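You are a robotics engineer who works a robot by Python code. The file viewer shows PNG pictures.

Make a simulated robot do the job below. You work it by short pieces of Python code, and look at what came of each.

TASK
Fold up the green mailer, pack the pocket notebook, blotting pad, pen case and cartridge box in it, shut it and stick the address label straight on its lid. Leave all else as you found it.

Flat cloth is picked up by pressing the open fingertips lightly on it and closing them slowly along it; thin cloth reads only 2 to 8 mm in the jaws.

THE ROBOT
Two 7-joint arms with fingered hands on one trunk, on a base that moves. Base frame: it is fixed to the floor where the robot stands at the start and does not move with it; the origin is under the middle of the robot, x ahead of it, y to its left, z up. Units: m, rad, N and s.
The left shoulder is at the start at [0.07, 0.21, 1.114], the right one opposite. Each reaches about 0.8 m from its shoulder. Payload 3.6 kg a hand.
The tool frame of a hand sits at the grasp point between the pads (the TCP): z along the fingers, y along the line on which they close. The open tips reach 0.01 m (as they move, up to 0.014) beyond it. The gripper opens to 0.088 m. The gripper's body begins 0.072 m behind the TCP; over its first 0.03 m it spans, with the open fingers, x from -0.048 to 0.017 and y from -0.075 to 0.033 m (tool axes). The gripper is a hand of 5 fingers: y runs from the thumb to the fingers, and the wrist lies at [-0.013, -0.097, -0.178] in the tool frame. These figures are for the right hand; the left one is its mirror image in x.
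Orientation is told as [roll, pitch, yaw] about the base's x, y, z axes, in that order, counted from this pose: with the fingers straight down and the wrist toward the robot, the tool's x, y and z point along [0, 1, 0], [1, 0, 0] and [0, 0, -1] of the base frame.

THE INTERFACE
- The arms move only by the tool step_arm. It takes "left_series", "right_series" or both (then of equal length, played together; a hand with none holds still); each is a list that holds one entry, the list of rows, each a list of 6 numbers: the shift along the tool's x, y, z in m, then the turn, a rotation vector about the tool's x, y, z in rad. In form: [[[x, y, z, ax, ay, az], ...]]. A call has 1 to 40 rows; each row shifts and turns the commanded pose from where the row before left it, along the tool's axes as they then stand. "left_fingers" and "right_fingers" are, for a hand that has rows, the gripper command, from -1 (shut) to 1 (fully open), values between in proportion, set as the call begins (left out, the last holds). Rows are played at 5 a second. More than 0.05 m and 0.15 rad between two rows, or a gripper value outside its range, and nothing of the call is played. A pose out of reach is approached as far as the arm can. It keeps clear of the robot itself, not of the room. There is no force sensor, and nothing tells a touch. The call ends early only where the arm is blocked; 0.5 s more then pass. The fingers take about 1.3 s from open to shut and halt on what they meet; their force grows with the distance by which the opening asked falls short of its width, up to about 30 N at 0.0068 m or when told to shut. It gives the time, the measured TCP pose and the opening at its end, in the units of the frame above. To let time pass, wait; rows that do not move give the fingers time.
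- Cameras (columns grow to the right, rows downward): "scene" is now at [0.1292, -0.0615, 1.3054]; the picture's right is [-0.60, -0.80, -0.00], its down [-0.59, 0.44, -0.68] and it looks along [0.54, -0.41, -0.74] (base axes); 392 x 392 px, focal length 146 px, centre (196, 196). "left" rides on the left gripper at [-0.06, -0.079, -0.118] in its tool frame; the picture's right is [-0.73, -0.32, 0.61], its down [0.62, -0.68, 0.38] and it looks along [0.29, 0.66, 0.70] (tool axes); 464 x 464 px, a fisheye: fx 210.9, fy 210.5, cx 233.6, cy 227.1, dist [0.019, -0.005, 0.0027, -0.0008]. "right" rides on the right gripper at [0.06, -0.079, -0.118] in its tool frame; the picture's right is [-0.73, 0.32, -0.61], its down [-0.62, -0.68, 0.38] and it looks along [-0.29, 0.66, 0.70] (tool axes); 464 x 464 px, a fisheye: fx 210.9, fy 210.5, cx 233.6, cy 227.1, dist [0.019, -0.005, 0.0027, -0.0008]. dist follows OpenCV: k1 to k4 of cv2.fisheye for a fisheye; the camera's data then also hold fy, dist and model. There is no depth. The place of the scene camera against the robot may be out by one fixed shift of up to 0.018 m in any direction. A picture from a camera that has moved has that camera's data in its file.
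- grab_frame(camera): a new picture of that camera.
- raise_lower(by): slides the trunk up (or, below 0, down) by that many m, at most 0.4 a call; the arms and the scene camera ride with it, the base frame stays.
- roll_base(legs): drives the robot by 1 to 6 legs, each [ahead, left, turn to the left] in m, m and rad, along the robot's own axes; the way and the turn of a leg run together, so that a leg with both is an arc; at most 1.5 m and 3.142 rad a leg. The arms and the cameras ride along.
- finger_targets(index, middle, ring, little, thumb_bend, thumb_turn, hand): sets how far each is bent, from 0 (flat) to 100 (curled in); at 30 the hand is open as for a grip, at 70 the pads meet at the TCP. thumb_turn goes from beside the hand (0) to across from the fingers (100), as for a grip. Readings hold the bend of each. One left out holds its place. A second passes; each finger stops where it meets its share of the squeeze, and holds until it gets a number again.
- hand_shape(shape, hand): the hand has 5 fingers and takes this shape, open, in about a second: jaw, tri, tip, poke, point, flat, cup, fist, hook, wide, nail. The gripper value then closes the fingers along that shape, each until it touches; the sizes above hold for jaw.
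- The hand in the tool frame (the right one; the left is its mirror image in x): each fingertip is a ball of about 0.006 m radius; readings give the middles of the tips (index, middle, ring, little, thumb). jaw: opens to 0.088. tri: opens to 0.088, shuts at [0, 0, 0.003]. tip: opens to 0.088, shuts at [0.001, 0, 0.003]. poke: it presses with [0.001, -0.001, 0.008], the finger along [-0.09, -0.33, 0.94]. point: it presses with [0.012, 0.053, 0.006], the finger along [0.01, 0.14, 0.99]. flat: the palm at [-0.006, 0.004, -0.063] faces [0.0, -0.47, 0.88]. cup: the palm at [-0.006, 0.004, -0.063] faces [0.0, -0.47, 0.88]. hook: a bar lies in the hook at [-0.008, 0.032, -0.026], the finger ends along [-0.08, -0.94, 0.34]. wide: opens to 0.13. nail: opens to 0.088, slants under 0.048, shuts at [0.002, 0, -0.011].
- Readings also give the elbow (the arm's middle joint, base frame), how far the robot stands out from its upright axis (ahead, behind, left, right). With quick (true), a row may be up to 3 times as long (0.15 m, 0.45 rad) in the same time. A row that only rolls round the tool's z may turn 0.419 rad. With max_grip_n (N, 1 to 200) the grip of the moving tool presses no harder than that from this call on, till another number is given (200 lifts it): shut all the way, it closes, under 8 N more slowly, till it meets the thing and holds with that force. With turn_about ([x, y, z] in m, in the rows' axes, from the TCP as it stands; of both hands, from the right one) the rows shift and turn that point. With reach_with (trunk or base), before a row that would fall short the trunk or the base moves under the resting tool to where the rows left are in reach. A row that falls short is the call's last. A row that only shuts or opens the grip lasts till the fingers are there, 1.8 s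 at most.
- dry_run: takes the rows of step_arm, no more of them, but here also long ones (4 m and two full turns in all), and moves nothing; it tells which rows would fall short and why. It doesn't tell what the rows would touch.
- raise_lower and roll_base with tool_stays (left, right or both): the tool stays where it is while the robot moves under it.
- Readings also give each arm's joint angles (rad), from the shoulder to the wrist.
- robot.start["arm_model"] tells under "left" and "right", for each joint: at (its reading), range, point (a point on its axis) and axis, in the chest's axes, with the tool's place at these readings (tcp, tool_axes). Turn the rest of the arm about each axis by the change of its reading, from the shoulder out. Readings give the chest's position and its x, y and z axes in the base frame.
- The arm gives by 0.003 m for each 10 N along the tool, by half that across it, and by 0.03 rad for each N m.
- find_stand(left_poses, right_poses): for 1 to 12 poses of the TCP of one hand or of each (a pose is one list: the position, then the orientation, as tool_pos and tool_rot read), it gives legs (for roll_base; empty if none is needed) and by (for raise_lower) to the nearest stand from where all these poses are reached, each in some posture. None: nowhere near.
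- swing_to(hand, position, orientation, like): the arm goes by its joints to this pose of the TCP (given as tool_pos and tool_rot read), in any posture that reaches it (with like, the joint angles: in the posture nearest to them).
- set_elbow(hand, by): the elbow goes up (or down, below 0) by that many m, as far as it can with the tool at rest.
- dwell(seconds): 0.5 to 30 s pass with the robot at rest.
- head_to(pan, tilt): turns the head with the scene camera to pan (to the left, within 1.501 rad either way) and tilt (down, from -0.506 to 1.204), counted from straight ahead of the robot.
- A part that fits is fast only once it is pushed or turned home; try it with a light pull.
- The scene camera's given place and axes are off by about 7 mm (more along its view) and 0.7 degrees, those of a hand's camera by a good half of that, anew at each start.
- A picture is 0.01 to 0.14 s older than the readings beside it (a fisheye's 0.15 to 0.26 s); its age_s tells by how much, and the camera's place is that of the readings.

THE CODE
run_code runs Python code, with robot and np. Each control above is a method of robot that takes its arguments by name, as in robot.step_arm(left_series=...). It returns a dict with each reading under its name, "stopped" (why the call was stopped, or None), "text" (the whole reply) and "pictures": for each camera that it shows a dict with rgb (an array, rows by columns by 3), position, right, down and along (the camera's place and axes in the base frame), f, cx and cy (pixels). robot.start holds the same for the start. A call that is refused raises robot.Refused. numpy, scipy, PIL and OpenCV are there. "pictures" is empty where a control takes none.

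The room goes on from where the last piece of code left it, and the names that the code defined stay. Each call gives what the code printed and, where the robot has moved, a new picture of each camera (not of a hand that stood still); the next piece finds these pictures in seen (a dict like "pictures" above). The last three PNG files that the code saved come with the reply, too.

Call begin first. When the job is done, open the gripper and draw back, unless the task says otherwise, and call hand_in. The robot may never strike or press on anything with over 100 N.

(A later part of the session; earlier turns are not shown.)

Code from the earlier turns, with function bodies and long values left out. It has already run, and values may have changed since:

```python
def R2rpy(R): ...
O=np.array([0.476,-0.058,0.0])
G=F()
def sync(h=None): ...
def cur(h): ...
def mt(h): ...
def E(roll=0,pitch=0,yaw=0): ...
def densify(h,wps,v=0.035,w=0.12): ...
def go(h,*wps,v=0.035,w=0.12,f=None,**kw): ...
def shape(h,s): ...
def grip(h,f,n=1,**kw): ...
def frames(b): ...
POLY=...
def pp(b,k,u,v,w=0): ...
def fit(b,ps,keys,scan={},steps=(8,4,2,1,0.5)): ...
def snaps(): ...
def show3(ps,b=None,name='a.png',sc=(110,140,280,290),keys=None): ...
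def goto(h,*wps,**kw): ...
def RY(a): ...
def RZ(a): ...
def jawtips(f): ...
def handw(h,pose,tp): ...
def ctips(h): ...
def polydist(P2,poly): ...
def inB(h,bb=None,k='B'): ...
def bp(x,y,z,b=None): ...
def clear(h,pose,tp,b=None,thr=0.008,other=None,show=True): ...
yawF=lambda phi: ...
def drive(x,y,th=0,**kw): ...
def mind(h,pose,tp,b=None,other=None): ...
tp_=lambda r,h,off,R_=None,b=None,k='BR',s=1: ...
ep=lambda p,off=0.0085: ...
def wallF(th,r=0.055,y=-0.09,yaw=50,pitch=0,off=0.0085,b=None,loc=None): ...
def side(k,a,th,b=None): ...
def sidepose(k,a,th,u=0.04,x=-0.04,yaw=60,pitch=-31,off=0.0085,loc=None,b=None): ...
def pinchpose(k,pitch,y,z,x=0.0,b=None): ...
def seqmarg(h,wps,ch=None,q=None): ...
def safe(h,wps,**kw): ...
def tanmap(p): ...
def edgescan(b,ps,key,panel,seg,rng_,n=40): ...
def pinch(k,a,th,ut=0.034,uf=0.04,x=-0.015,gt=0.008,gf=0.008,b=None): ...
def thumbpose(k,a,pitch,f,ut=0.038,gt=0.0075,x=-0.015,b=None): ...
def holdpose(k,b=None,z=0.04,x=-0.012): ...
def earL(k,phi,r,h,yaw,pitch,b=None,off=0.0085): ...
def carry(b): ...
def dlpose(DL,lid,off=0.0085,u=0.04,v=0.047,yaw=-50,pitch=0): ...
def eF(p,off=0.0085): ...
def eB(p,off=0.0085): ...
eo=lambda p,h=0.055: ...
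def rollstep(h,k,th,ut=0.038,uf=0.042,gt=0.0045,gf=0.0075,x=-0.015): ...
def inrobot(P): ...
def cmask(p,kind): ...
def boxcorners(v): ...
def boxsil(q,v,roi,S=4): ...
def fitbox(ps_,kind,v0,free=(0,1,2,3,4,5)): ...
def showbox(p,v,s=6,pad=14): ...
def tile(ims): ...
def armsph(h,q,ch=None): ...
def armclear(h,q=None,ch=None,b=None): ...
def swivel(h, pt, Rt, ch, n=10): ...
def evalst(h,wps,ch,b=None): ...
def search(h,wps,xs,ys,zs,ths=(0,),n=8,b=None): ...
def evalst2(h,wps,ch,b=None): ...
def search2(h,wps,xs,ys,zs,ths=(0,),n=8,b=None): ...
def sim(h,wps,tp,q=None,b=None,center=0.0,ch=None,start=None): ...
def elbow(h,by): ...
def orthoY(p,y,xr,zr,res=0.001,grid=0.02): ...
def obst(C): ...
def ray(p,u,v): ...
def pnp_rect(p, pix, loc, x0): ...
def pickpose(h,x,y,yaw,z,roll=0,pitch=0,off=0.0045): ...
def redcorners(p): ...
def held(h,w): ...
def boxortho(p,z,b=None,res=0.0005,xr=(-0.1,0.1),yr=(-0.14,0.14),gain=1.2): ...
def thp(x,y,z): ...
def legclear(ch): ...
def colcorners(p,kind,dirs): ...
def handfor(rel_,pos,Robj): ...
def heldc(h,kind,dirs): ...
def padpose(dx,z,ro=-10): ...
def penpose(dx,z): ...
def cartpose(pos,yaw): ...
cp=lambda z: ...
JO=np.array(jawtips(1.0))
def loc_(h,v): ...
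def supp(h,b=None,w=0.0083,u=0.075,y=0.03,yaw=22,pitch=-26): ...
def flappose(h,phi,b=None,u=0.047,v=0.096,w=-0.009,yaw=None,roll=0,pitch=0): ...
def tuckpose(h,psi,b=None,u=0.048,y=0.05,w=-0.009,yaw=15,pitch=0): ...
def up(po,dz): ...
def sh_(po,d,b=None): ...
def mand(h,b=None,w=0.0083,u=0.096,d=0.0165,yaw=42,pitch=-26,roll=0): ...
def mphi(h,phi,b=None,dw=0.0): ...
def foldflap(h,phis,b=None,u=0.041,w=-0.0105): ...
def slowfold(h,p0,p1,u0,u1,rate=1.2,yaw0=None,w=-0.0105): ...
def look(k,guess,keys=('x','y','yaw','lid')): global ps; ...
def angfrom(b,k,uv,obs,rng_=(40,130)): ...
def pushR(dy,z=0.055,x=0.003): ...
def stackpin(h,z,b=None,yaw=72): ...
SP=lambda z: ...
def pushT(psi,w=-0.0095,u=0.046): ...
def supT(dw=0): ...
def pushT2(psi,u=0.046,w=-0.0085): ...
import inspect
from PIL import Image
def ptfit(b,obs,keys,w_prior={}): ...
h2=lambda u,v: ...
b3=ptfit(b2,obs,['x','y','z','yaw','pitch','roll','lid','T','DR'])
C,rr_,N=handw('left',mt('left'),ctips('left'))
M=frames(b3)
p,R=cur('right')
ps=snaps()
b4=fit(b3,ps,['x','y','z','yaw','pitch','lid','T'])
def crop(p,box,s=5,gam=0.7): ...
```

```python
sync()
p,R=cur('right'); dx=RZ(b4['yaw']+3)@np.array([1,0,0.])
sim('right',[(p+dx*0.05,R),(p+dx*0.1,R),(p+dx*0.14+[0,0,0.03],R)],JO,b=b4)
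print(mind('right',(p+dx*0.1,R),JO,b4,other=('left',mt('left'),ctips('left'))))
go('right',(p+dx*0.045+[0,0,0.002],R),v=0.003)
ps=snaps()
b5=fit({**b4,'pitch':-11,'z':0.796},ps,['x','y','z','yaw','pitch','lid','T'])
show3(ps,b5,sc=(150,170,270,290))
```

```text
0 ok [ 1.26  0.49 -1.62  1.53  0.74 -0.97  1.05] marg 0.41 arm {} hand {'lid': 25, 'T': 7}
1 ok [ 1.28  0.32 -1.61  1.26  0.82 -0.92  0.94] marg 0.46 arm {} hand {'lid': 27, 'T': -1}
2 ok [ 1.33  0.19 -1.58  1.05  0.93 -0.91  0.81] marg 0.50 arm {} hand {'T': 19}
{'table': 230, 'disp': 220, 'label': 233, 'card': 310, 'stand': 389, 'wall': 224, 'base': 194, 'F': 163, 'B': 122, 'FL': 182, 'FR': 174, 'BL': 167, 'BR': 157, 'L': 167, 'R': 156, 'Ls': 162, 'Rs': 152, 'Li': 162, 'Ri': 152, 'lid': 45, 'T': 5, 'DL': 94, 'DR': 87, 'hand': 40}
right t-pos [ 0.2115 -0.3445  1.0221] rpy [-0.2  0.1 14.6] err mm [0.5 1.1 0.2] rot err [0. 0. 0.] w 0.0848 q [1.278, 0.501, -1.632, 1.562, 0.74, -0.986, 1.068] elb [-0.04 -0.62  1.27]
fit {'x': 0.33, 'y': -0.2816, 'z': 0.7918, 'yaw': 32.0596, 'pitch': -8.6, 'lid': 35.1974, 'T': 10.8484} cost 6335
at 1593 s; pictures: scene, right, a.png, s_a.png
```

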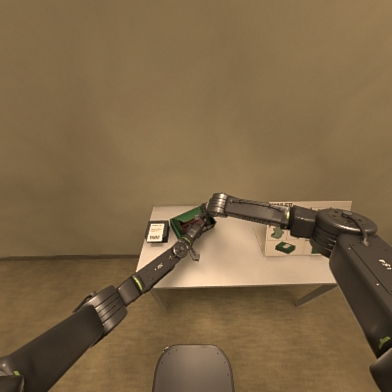

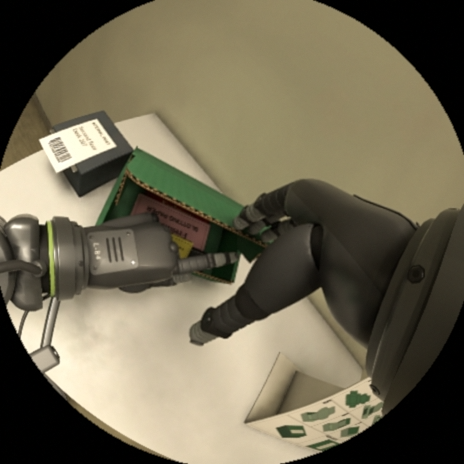

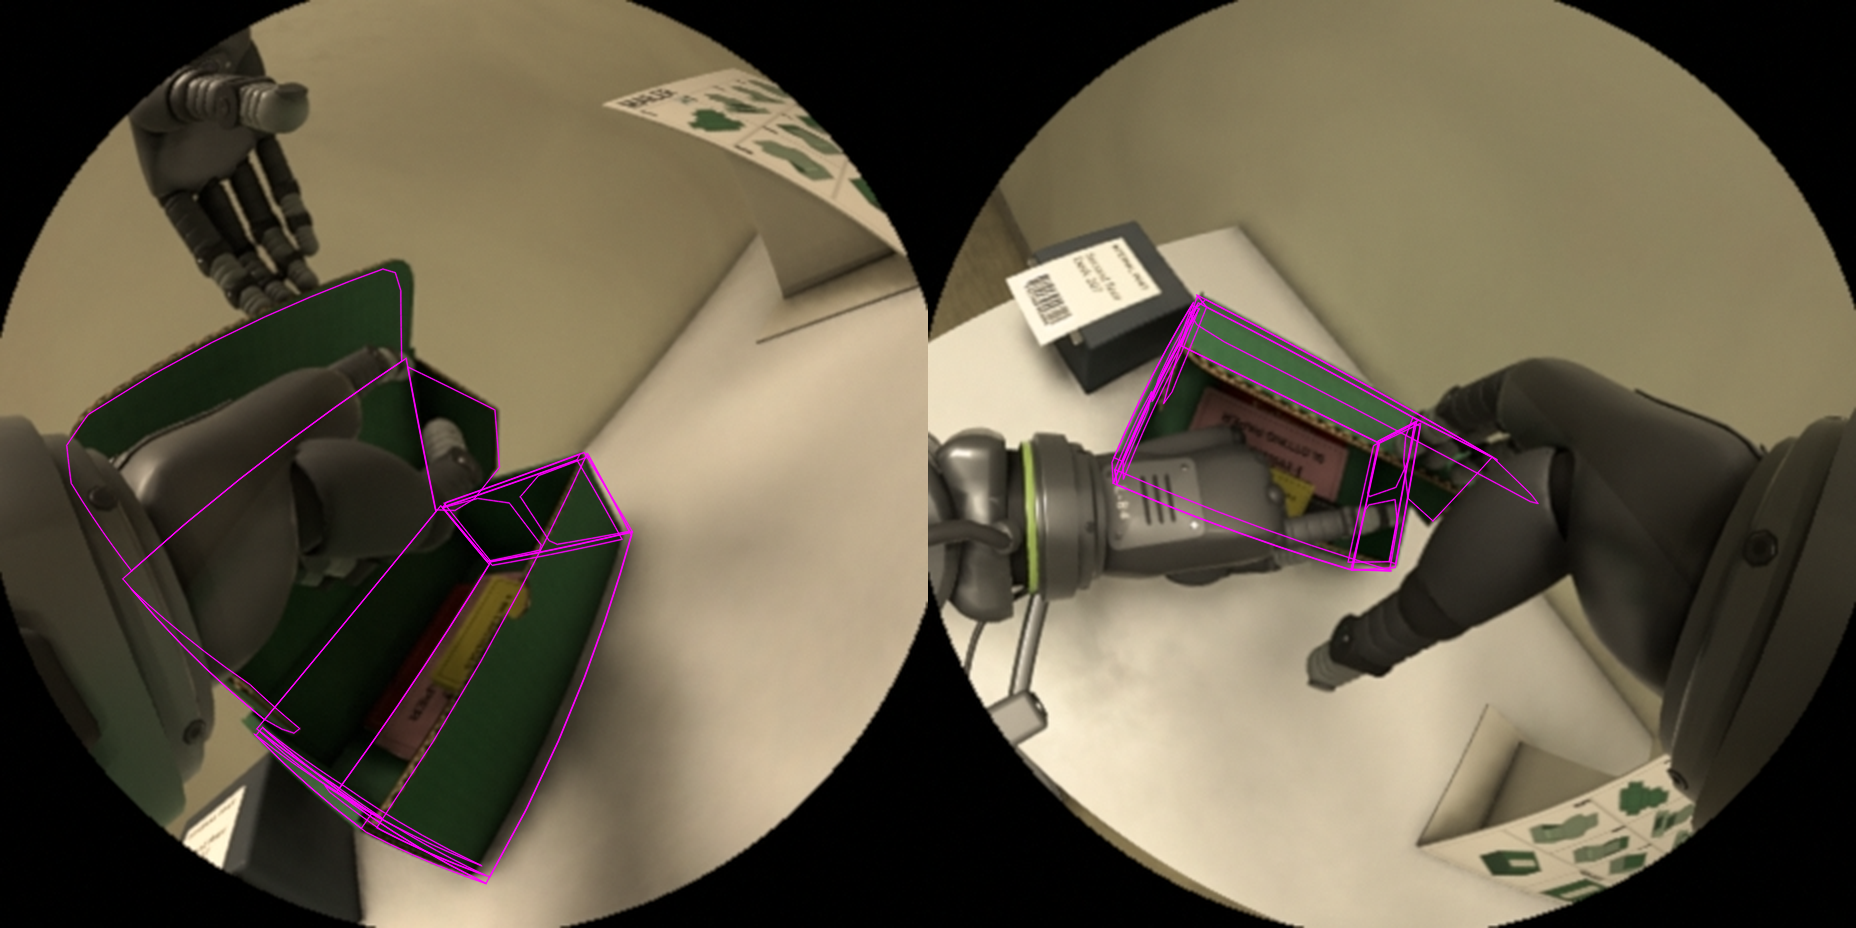

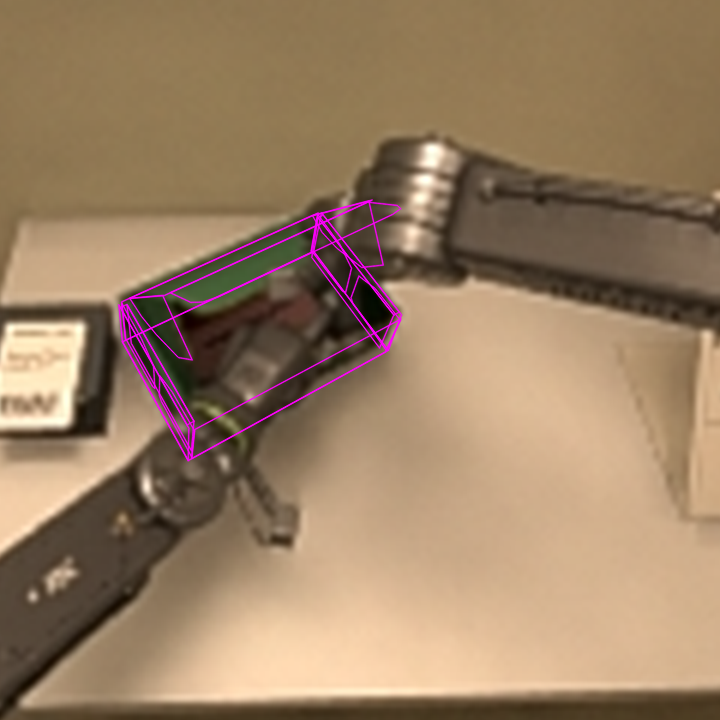

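```python
p,R=cur('right')
go('right',(p+dx*0.048,R),(p+dx*0.075+[0,0,0.018],R),v=0.003)
p,R=cur('right')
go('right',(p+dx*0.015+[0,0,0.04],R),v=0.005)
ps=snaps()
b5=fit({**b5,'pitch':0,'z':0.782,'x':0.333,'y':-0.28},ps,['x','y','yaw','lid','T'],scan={'lid':(10,40),'T':(0,30)})
show3(ps,b5,sc=(150,170,270,290))
```

```text
right t-pos [ 0.2717 -0.301   1.0395] rpy [-0.2  0.1 14.6] err mm [-0.2  0.8 -0.4] rot err [0. 0. 0.] w 0.0853 q [1.332, 0.264, -1.613, 1.185, 0.892, -0.925, 0.897] elb [-0.02 -0.55  1.27]
right t-pos [ 0.2838 -0.2917  1.0786] rpy [-0.2  0.1 14.4] err mm [-0.2  1.4 -1.3] rot err [-0.   0.1 -0.1] w 0.0871 q [1.389, 0.229, -1.569, 1.143, 0.956, -0.983, 0.834] elb [-0.01 -0.54  1.29]
fit {'x': 0.3429, 'y': -0.2752, 'yaw': 33.2596, 'lid': 29.0, 'T': 5.0} cost 8341
at 1602 s; pictures: scene, right, a.png, s_a.png
```

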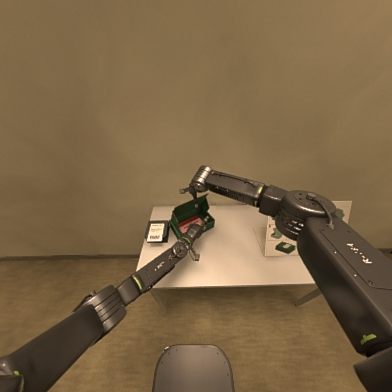

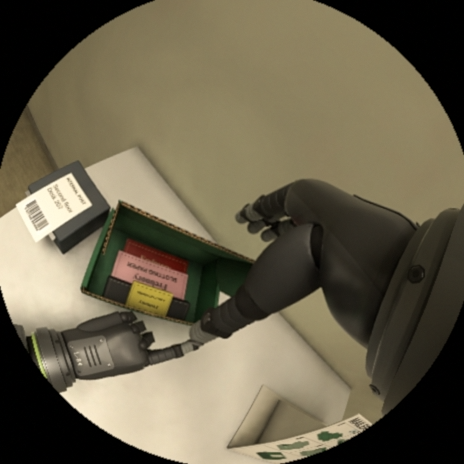

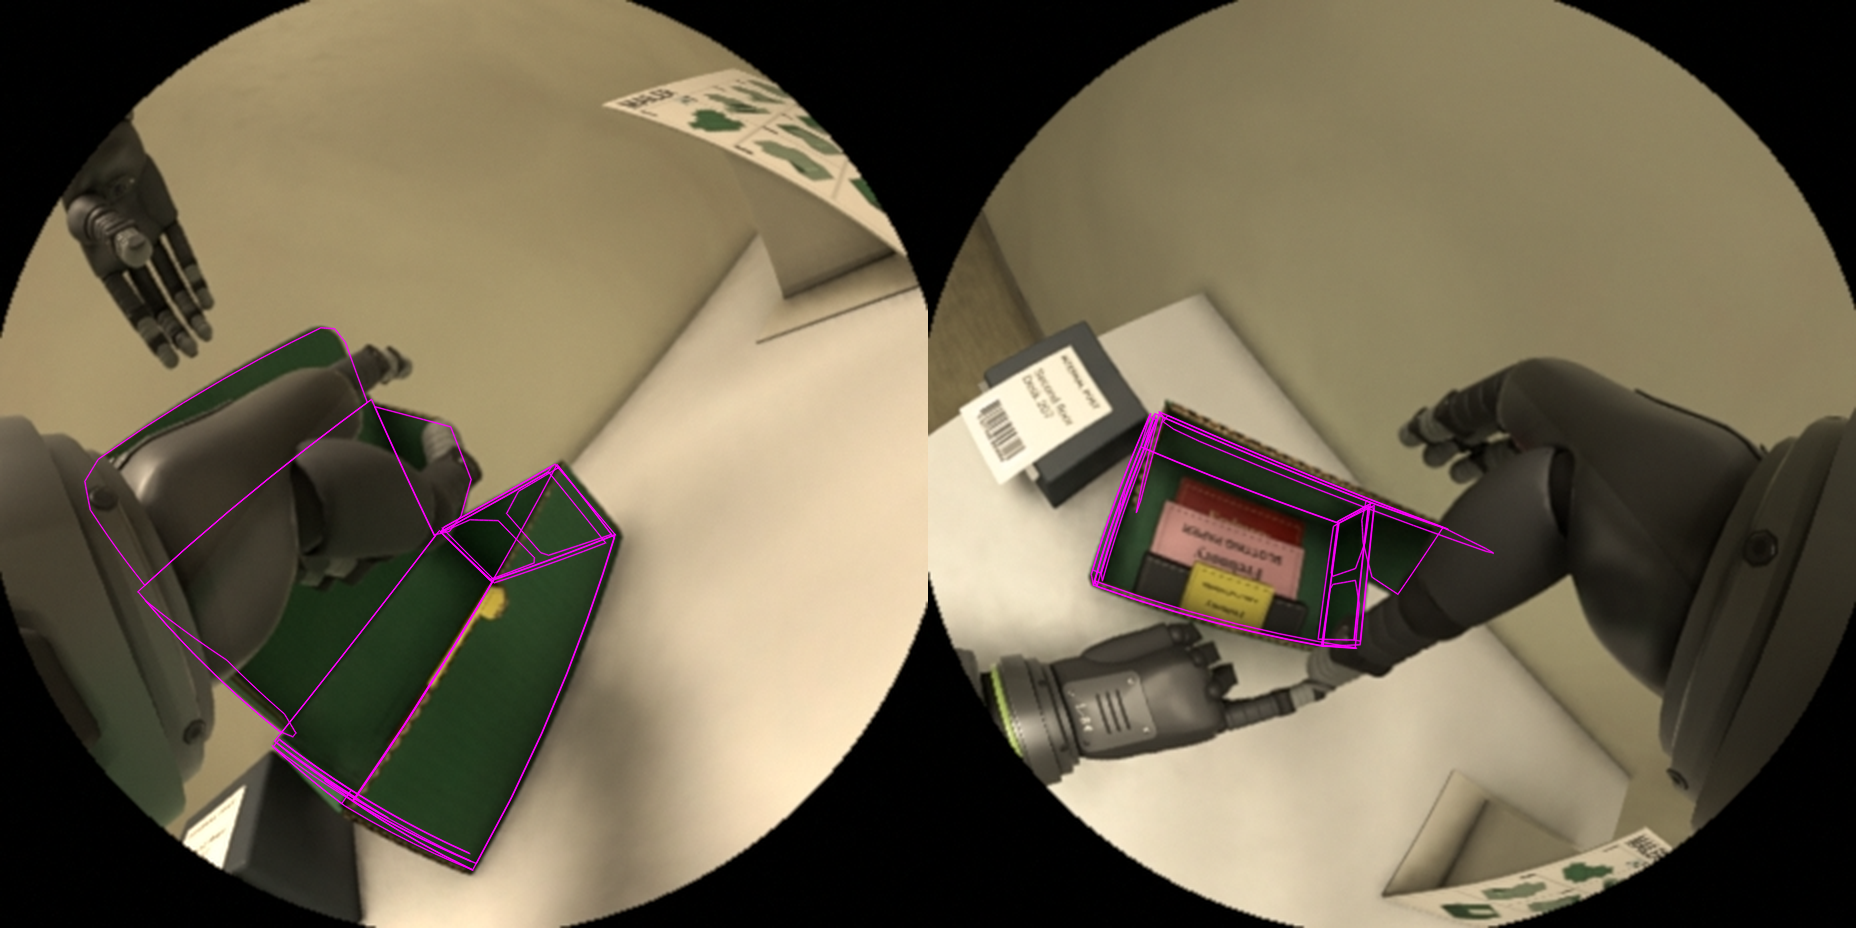

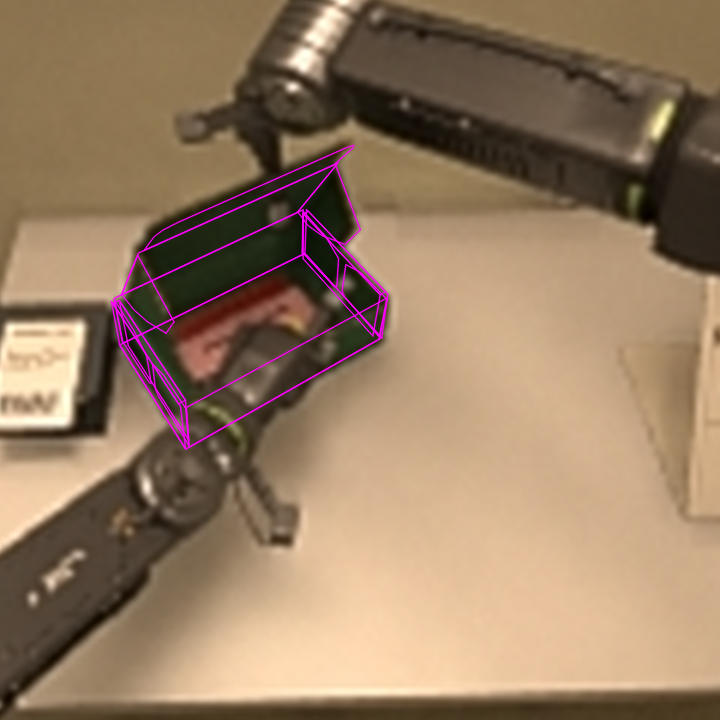

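```python
BOX=dict(b5)
print(O)
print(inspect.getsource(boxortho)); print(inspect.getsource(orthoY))
crop(ps[2],(70,190,250,340),6,0.65).save('c1.png')
boxortho(ps[2],0.03).save('c2.png')
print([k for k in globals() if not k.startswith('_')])
```

```text
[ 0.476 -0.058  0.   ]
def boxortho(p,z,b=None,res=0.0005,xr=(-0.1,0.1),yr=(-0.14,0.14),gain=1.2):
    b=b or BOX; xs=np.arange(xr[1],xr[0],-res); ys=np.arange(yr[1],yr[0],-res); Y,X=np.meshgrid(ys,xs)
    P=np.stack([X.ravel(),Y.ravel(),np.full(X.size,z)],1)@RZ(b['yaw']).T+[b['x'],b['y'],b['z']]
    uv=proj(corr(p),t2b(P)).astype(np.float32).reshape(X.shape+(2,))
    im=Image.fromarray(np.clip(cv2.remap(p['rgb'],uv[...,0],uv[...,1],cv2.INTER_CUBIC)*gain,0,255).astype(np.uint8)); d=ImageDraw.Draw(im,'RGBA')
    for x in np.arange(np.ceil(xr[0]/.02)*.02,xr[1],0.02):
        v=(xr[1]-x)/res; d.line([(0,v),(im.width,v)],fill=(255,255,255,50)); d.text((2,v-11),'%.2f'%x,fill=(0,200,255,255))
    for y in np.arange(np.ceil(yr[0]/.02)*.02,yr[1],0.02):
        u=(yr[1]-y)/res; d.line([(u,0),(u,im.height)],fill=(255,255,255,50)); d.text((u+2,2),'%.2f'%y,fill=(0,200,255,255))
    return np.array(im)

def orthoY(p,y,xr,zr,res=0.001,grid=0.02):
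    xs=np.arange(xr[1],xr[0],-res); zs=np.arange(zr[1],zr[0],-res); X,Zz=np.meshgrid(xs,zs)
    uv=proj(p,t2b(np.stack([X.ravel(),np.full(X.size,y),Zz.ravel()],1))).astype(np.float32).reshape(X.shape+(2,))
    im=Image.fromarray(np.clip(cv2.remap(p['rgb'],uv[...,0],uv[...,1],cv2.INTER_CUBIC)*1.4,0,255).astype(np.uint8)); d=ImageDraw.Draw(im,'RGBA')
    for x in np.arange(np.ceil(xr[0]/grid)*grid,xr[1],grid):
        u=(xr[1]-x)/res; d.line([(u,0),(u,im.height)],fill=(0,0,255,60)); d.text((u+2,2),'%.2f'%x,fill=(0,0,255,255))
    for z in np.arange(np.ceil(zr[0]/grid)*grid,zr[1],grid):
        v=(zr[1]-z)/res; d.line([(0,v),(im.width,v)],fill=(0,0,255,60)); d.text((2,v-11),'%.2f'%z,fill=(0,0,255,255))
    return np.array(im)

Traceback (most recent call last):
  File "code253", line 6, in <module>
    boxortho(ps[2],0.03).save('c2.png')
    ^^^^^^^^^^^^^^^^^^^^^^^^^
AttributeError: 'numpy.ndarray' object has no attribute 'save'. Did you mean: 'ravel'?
at 1602 s; pictures: c1.png
```

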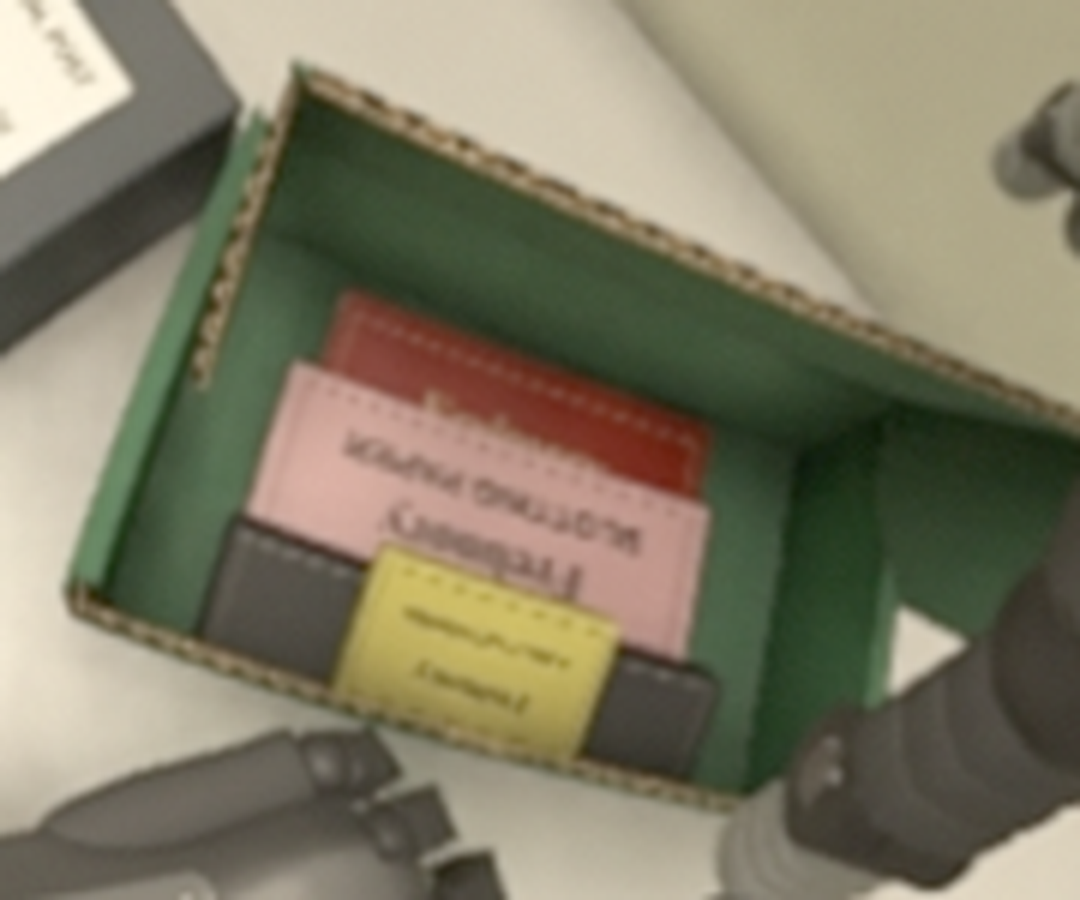

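```python
sync()
p,R=cur('left')
wl=[(p+[-0.07,0.06,0.02],E(0,-33,-30)),(np.array([0.12,-0.16,1.03]),E(0,-10,-35))]
sim('left',wl,ctips('left'))
for po in densify('left',wl): 
    print(mind('left',po,ctips('left'),other=('right',mt('right'),ctips('right')))['hand'],end=' ')
print()
def fgrip(b=None,y=-0.025,z=0.066,pitch=0):
    b=b or BOX; M=frames(b)['base']
    return (bp(-0.0755,y,z,b),M[:3,:3]@E(0,pitch,0))
p,R=cur('right')
g0=fgrip(pitch=-8)
wr=[(p+[-0.09,-0.04,0.01],R),(sh_(up(g0,0.2),[-0.07,0,0])),sh_(up(g0,0.04),[-0.04,0,0]),up(g0,0.025),g0]
sim('right',wr[:3],JO); 
clear('right',g0,jawtips(-0.3),BOX,thr=0.02);clear('right',up(g0,0.025),jawtips(-0.3),BOX,thr=0.02)
bt={**BOX,'x':0.32,'y':-0.37,'yaw':0}
def tilt(b,a):
    e=bp(0.0725,0,0,b); c=e+RZ(b['yaw'])@RY(a)@np.array([-0.0725,0,0])
    return {**b,'x':c[0],'y':c[1],'z':c[2],'pitch':a}
bw={**BOX,'x':0.47,'y':-0.37,'yaw':0}
sim('right',wr+[fgrip(bt,pitch=-8),fgrip(tilt(bt,35),pitch=-8),fgrip(bt,pitch=-8),fgrip(bw,pitch=-8)],jawtips(-0.3),b={**BOX,'x':2})
print(pp(tilt(bt,35),'F',0.07,0), np.degrees(R2rpy(fgrip(tilt(bt,35),pitch=-8)[1])) if 'R2rpy' in globals() else '')
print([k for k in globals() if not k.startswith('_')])
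```

```text
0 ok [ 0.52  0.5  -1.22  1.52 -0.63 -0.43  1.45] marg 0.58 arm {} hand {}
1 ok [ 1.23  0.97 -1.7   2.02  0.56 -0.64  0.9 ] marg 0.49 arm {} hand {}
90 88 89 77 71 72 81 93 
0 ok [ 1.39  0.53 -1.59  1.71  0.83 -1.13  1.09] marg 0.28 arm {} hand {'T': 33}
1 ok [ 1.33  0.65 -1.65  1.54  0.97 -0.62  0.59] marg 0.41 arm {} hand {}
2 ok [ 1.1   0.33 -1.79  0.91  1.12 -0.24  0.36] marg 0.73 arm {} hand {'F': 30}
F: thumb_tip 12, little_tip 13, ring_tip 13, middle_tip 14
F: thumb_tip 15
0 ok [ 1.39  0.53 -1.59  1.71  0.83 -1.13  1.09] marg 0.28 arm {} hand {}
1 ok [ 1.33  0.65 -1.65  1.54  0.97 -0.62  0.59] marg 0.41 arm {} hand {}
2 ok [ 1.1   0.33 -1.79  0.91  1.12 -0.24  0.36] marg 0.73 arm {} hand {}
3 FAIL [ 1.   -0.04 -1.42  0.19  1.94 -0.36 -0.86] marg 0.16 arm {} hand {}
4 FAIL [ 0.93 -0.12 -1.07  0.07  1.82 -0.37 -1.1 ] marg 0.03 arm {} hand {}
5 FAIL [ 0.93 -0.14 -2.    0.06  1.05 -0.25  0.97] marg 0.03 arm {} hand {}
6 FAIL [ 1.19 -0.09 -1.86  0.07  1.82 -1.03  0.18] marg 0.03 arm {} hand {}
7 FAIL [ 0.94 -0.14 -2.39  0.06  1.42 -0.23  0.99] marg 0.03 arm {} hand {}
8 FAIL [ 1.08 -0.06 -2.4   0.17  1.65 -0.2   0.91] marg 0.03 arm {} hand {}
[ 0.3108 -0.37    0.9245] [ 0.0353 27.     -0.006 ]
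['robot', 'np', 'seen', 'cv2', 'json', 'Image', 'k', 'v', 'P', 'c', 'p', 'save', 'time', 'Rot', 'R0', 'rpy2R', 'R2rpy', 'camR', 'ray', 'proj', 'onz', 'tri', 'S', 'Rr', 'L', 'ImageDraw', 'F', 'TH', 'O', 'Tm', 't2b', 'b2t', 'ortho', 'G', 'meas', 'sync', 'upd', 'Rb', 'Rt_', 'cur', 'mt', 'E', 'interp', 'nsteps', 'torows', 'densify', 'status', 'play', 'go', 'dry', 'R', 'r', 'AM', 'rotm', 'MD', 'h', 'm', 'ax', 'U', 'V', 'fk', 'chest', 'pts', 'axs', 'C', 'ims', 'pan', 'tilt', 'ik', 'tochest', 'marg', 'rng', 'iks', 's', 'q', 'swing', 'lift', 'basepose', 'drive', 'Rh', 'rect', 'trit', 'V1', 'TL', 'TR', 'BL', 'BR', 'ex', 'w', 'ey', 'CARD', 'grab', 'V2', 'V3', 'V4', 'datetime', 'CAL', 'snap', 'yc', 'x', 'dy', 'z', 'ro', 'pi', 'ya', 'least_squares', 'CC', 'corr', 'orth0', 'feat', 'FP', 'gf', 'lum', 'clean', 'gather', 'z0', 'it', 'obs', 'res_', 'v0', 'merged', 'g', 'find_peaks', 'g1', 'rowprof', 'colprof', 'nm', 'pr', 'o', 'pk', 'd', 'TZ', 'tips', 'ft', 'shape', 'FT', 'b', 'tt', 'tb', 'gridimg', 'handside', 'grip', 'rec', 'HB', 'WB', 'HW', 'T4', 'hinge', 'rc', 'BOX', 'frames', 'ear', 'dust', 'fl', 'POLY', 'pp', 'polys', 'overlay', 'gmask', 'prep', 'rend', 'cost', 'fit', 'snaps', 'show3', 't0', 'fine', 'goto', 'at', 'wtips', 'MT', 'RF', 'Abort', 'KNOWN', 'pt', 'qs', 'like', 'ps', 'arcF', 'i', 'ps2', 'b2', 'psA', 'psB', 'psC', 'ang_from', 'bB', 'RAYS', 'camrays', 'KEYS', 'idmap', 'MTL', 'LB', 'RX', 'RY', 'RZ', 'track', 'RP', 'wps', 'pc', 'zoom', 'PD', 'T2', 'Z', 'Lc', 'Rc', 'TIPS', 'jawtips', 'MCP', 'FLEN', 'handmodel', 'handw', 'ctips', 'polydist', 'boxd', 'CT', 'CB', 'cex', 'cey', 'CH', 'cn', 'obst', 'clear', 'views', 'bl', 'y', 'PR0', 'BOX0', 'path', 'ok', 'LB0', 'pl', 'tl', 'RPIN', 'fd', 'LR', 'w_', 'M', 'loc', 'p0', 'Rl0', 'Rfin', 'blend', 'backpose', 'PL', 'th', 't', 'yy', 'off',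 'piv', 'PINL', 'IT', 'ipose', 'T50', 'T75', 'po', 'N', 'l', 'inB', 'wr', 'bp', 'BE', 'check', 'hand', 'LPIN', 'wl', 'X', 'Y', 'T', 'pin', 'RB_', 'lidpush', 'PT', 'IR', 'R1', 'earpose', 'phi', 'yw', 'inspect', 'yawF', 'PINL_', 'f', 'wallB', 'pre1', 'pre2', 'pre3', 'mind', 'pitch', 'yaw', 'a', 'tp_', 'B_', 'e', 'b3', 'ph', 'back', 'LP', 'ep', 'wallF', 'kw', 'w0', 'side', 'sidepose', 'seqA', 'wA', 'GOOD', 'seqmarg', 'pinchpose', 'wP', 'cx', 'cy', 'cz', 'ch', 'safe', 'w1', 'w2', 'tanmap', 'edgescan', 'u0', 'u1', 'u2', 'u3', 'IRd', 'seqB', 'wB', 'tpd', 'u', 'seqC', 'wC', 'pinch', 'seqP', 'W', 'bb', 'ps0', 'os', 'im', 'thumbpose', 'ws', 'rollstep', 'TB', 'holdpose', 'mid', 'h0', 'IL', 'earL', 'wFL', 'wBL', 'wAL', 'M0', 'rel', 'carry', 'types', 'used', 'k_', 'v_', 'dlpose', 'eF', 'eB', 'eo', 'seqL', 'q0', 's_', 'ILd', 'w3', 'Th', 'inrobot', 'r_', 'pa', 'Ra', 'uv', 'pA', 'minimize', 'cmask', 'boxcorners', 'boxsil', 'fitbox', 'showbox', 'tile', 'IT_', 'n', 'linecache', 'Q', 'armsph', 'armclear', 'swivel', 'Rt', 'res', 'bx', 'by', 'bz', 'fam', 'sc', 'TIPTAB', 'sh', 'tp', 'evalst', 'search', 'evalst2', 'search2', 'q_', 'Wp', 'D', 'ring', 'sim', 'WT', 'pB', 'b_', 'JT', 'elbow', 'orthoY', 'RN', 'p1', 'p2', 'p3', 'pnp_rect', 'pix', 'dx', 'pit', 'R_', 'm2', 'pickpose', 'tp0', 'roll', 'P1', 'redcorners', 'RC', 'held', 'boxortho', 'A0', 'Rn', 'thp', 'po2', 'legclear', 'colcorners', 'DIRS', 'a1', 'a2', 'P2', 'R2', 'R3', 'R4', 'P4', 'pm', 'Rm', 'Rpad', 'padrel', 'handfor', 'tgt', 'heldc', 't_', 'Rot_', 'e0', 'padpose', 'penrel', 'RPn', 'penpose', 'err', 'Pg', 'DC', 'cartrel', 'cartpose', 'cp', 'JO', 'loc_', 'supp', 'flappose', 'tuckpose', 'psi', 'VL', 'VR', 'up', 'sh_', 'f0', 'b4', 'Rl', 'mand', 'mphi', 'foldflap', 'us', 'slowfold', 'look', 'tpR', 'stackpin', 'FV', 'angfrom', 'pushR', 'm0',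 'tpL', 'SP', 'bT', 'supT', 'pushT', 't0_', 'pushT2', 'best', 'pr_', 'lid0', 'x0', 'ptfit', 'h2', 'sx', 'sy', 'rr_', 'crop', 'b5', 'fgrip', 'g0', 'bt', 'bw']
at 1602 s; pictures: none, as the robot has not moved
```

```python
goto('left',*wl,v=0.025)
p,R=cur('right')
goto('right',(p+[-0.10,-0.05,0.0],E(0,-5,15)),(np.array([0.10,-0.44,1.03]),E(0,-10,25)),v=0.03)
bt={**BOX,'x':0.32,'y':-0.38,'yaw':0}; bw={**BOX,'x':0.47,'y':-0.38,'yaw':0}
W_=[up(fgrip(pitch=-15),0.03),fgrip(pitch=-15),fgrip(bt,pitch=-15),fgrip(tilt(bt,33),pitch=-15),fgrip(bw,pitch=-15)]
res=search2('right',W_,[-0.28,-0.22,-0.16],[-0.25,-0.32,-0.39],[1.2,1.28,1.35],b={**BOX,'x':2})
```

```text
left t-pos [ 0.1192 -0.1586  1.0313] rpy [  0.3 -10.3 -34.9] err mm [-0.8  1.4  1.3] rot err [ 0.1 -0.4  0.2] w 0.0402 q [1.208, 0.979, -1.677, 2.033, 0.559, -0.651, 0.892] elb [-0.13  0.16  1.28]
right t-pos [ 0.1011 -0.4406  1.029 ] rpy [  0.3 -10.   25.2] err mm [ 1.1 -0.6 -1. ] rot err [0.3 0.1 0.2] w 0.0871 q [1.171, 1.051, -1.682, 2.135, 0.393, -0.768, 1.127] elb [-0.15 -0.75  1.28]
0.35 (-0.28, -0.25, 1.35, 0) [0.86, 0.9, 0.59, 0.35, 0.57] {'card': 196, 'box': 1549, 'wall': 207, 'table': 141, 'disp': 245} [ 0.96  0.56 -1.7   1.29  0.05 -0.28  1.27] elb [ 0.01 -0.6   1.19]
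0.35 (-0.28, -0.32, 1.35, 0) [0.77, 0.73, 0.45, 0.35, 0.39] {'card': 186, 'box': 1549, 'wall': 207, 'table': 141, 'disp': 245} [ 1.01  0.38 -1.8   1.23  0.01 -0.38  1.42] elb [ 0.03 -0.62  1.19]
0.32 (-0.28, -0.25, 1.28, 0) [0.68, 0.73, 0.42, 0.32, 0.8] {'card': 173, 'box': 1549, 'wall': 207, 'table': 141, 'disp': 245} [ 1.2   0.64 -1.88  1.53  0.17 -0.38  1.34] elb [ 0.03 -0.62  1.18]
0.31 (-0.22, -0.25, 1.35, 0) [0.86, 0.92, 0.45, 0.31, 0.79] {'card': 170, 'box': 1549, 'wall': 207, 'table': 141, 'disp': 245} [ 0.89  0.67 -1.7   1.55 -0.14 -0.43  1.4 ] elb [ 0.05 -0.63  1.19]
0.28 (-0.28, -0.25, 1.2, 0) [0.55, 0.58, 0.3, 0.28, 0.68] {'card': 156, 'box': 1549, 'wall': 207, 'table': 141, 'disp': 245} [ 1.48  0.7  -2.02  1.72  0.37 -0.45  1.32] elb [ 0.04 -0.64  1.17]
0.28 (-0.28, -0.32, 1.28, 0) [0.63, 0.66, 0.28, 0.3, 0.66] {'card': 163, 'box': 1549, 'wall': 207, 'table': 141, 'disp': 245} [ 1.23  0.46 -1.93  1.47  0.16 -0.49  1.45] elb [ 0.06 -0.64  1.18]
0.27 (-0.22, -0.25, 1.28, 0) [0.69, 0.72, 0.29, 0.27, 0.62] {'card': 146, 'box': 1549, 'wall': 207, 'table': 141, 'disp': 245} [ 1.15  0.75 -1.88  1.77  0.01 -0.53  1.43] elb [ 0.07 -0.65  1.17]
0.26 (-0.22, -0.32, 1.35, 0) [0.76, 0.79, 0.3, 0.26, 0.69] {'card': 156, 'box': 1549, 'wall': 207, 'table': 141, 'disp': 245} [ 0.96  0.49 -1.8   1.49 -0.12 -0.55  1.49] elb [ 0.08 -0.65  1.18]
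at 1609 s; pictures: scene, right, left
```

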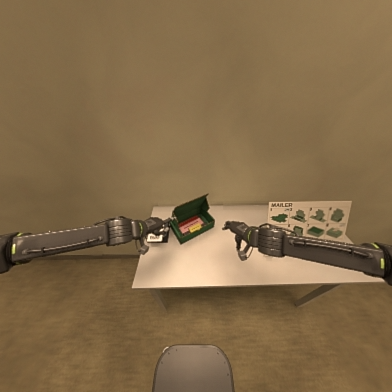

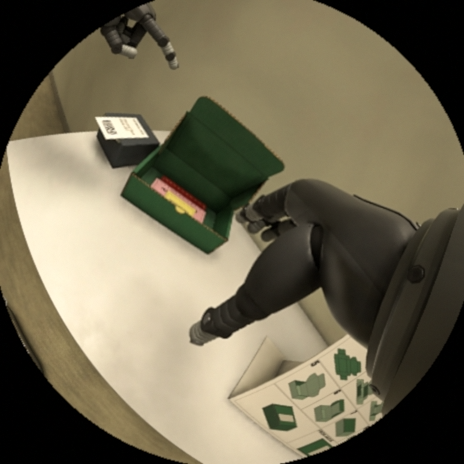

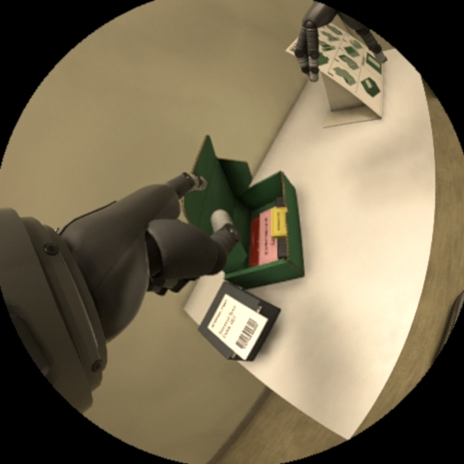

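```python
wl=[(np.array([0.10,-0.10,1.07]),E(0,-5,-50))]
sim('left',wl,ctips('left'))
goto('left',*wl)
shape('left','jaw')
print(mind('left',(wl[0][0]+[0.11,0,0],wl[0][1]),JO),mind('right',(cur('right')[0]+[0.11,0,0],cur('right')[1]),JO))
drive(-0.27,-0.287,0)
G.focus=np.array([0.33,-0.3,0.85])
ps=snaps()
BOX=fit(BOX,ps,['x','y','yaw','lid','T','F'])
show3(ps,BOX,sc=(140,160,280,300))
```

```text
0 ok [ 1.6   1.13 -1.98  2.01  1.35 -0.49  0.07] marg 0.48 arm {} hand {}
left t-pos [ 0.0996 -0.1004  1.07  ] rpy [ -0.1  -5.  -50.2] err mm [-0.4 -0.4  0. ] rot err [-0.   0.1 -0.2] w 0.0402 q [1.574, 1.143, -1.946, 2.018, 1.365, -0.503, 0.054] elb [-0.16  0.19  1.34]
{'table': 278, 'disp': 207, 'label': 200, 'card': 520, 'stand': 584, 'wall': 270, 'base': 285, 'F': 224, 'B': 226, 'FL': 219, 'FR': 353, 'BL': 221, 'BR': 355, 'L': 214, 'R': 353, 'Ls': 214, 'Rs': 348, 'Li': 216, 'Ri': 348, 'lid': 103, 'T': 75, 'DL': 108, 'DR': 287} {'table': 233, 'disp': 325, 'label': 340, 'card': 200, 'stand': 276, 'wall': 271, 'base': 258, 'F': 188, 'B': 281, 'FL': 262, 'FR': 193, 'BL': 304, 'BR': 248, 'L': 264, 'R': 194, 'Ls': 260, 'Rs': 194, 'Li': 260, 'Ri': 194, 'lid': 161, 'T': 112, 'DL': 226, 'DR': 158}
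base [-0.2714 -0.2891  0.002 ] chest [-0.2627 -0.2865  1.3501] []
fit {'x': 0.3447, 'y': -0.2752, 'yaw': 31.7596, 'lid': 29.0, 'T': 3.0, 'F': 87.0} cost 10429
at 1616 s; pictures: scene, right, left, a.png, s_a.png
```

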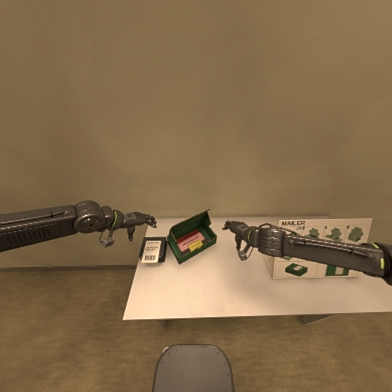

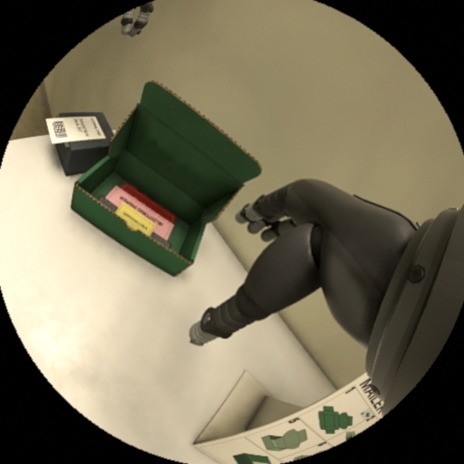

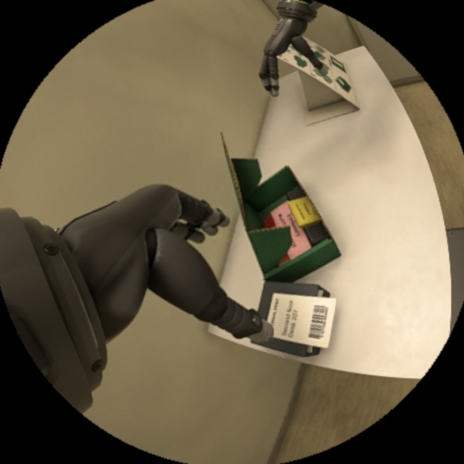

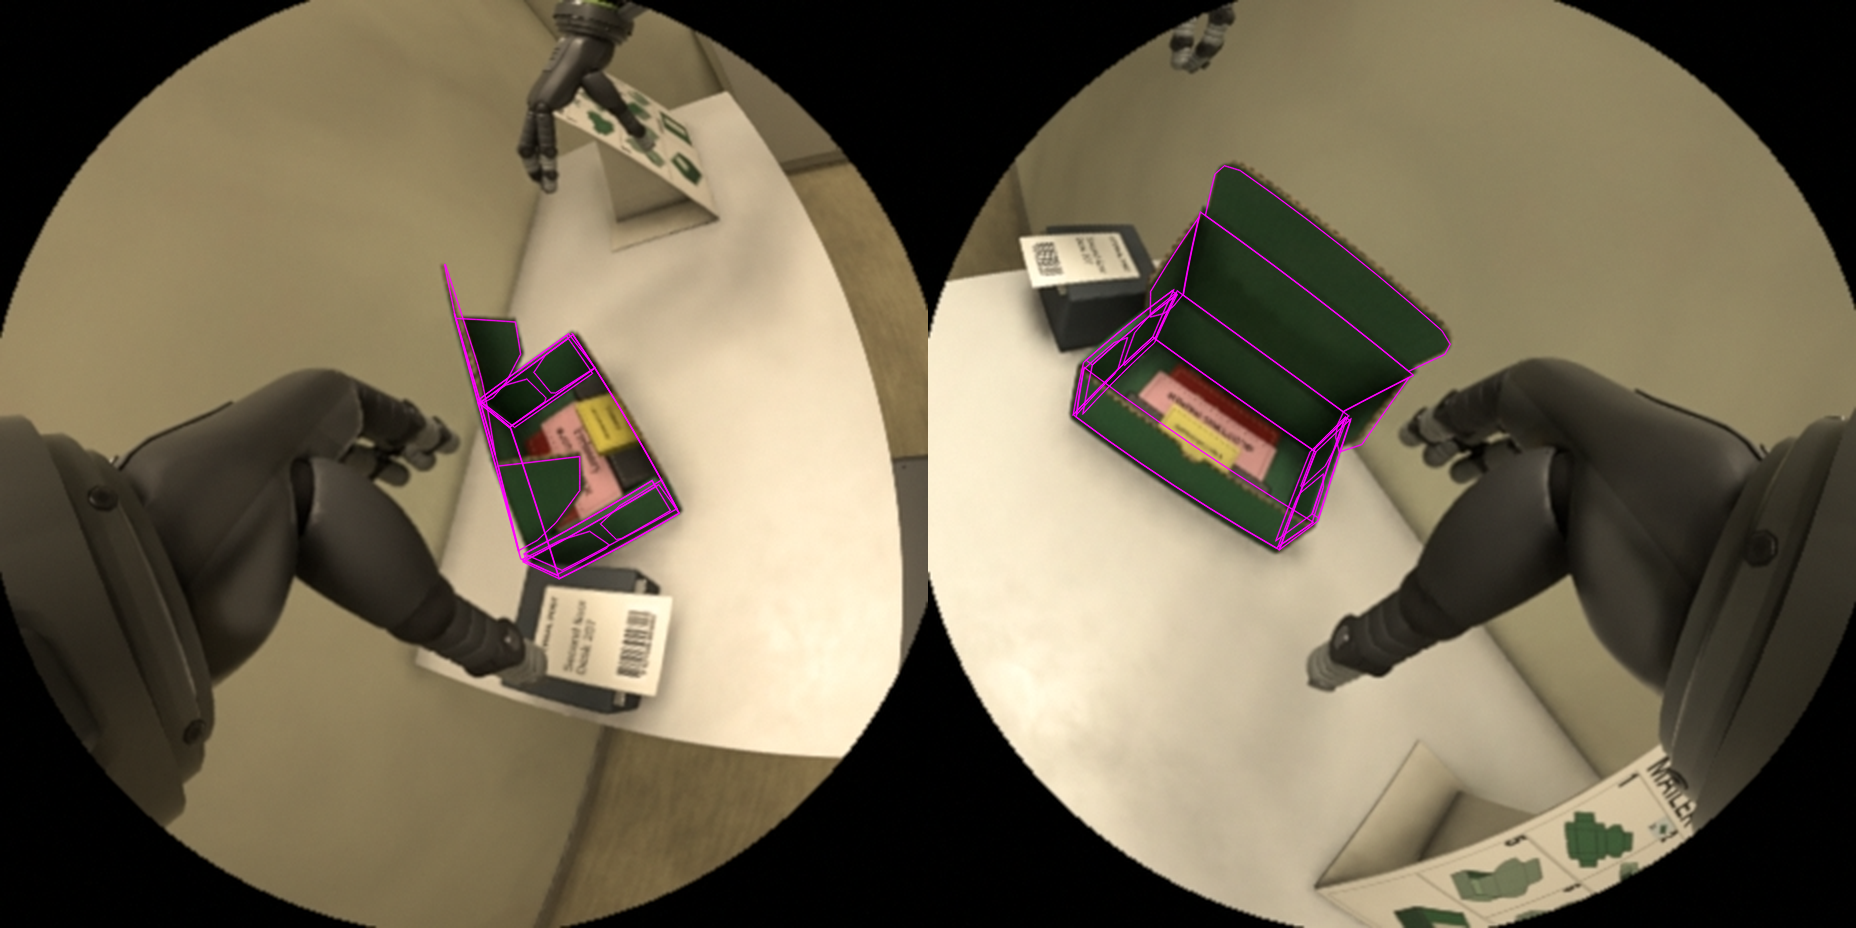

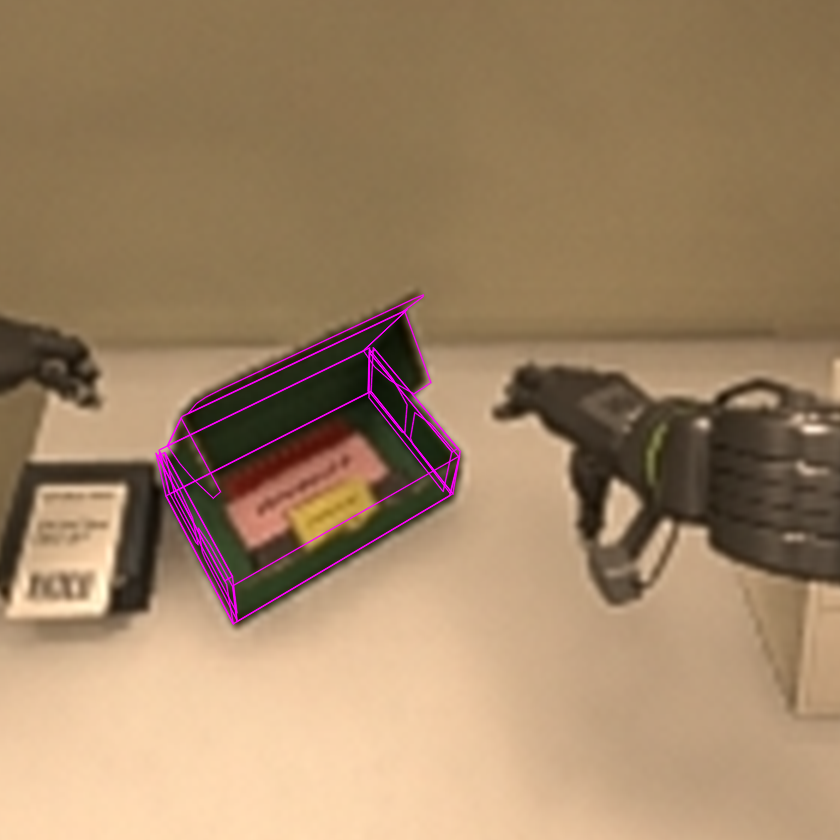

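```python
g0=fgrip(pitch=-15,y=-0.028,z=0.066)
wr=[(np.array([0.18,-0.41,0.95]),g0[1]),sh_(up(g0,0.045),[-0.03,0,0]),up(g0,0.025)]
sim('right',wr+[g0],jawtips(-0.2))
grip('right',-0.2)
goto('right',*wr,v=0.025)
ps=snaps(); show3(ps,BOX,sc=(140,160,280,300)); print(inB('right',BOX,'F').round(4))
```

```text
0 ok [ 0.88  0.97 -1.66  2.03 -0.08 -0.63  1.3 ] marg 0.39 arm {} hand {}
1 ok [ 0.91  0.62 -1.66  1.52 -0.01 -0.47  1.29] marg 0.56 arm {} hand {'F': 33}
2 ok [ 0.91  0.5  -1.66  1.33 -0.   -0.39  1.3 ] marg 0.90 arm {} hand {'F': 15, 'DR': 39}
3 ok [ 0.84  0.45 -1.62  1.22 -0.07 -0.34  1.31] marg 0.85 arm {} hand {'F': 13}
right t-pos [ 0.2966 -0.3374  0.8719] rpy [ -0.1 -14.9  31.9] err mm [ 1.3  1.4 -1.1] rot err [-0.1  0.   0.1] w 0.0357 q [0.902, 0.494, -1.649, 1.328, 0.009, -0.401, 1.276] elb [ 0.03 -0.62  1.17]
[[ 0.092   0.023   0.0274]
 [ 0.0923  0.0365  0.0272]
 [ 0.095   0.0496  0.0273]
 [ 0.1045  0.0624  0.0257]
 [ 0.0817  0.027  -0.0208]]
at 1624 s; pictures: scene, right, a.png, s_a.png
```

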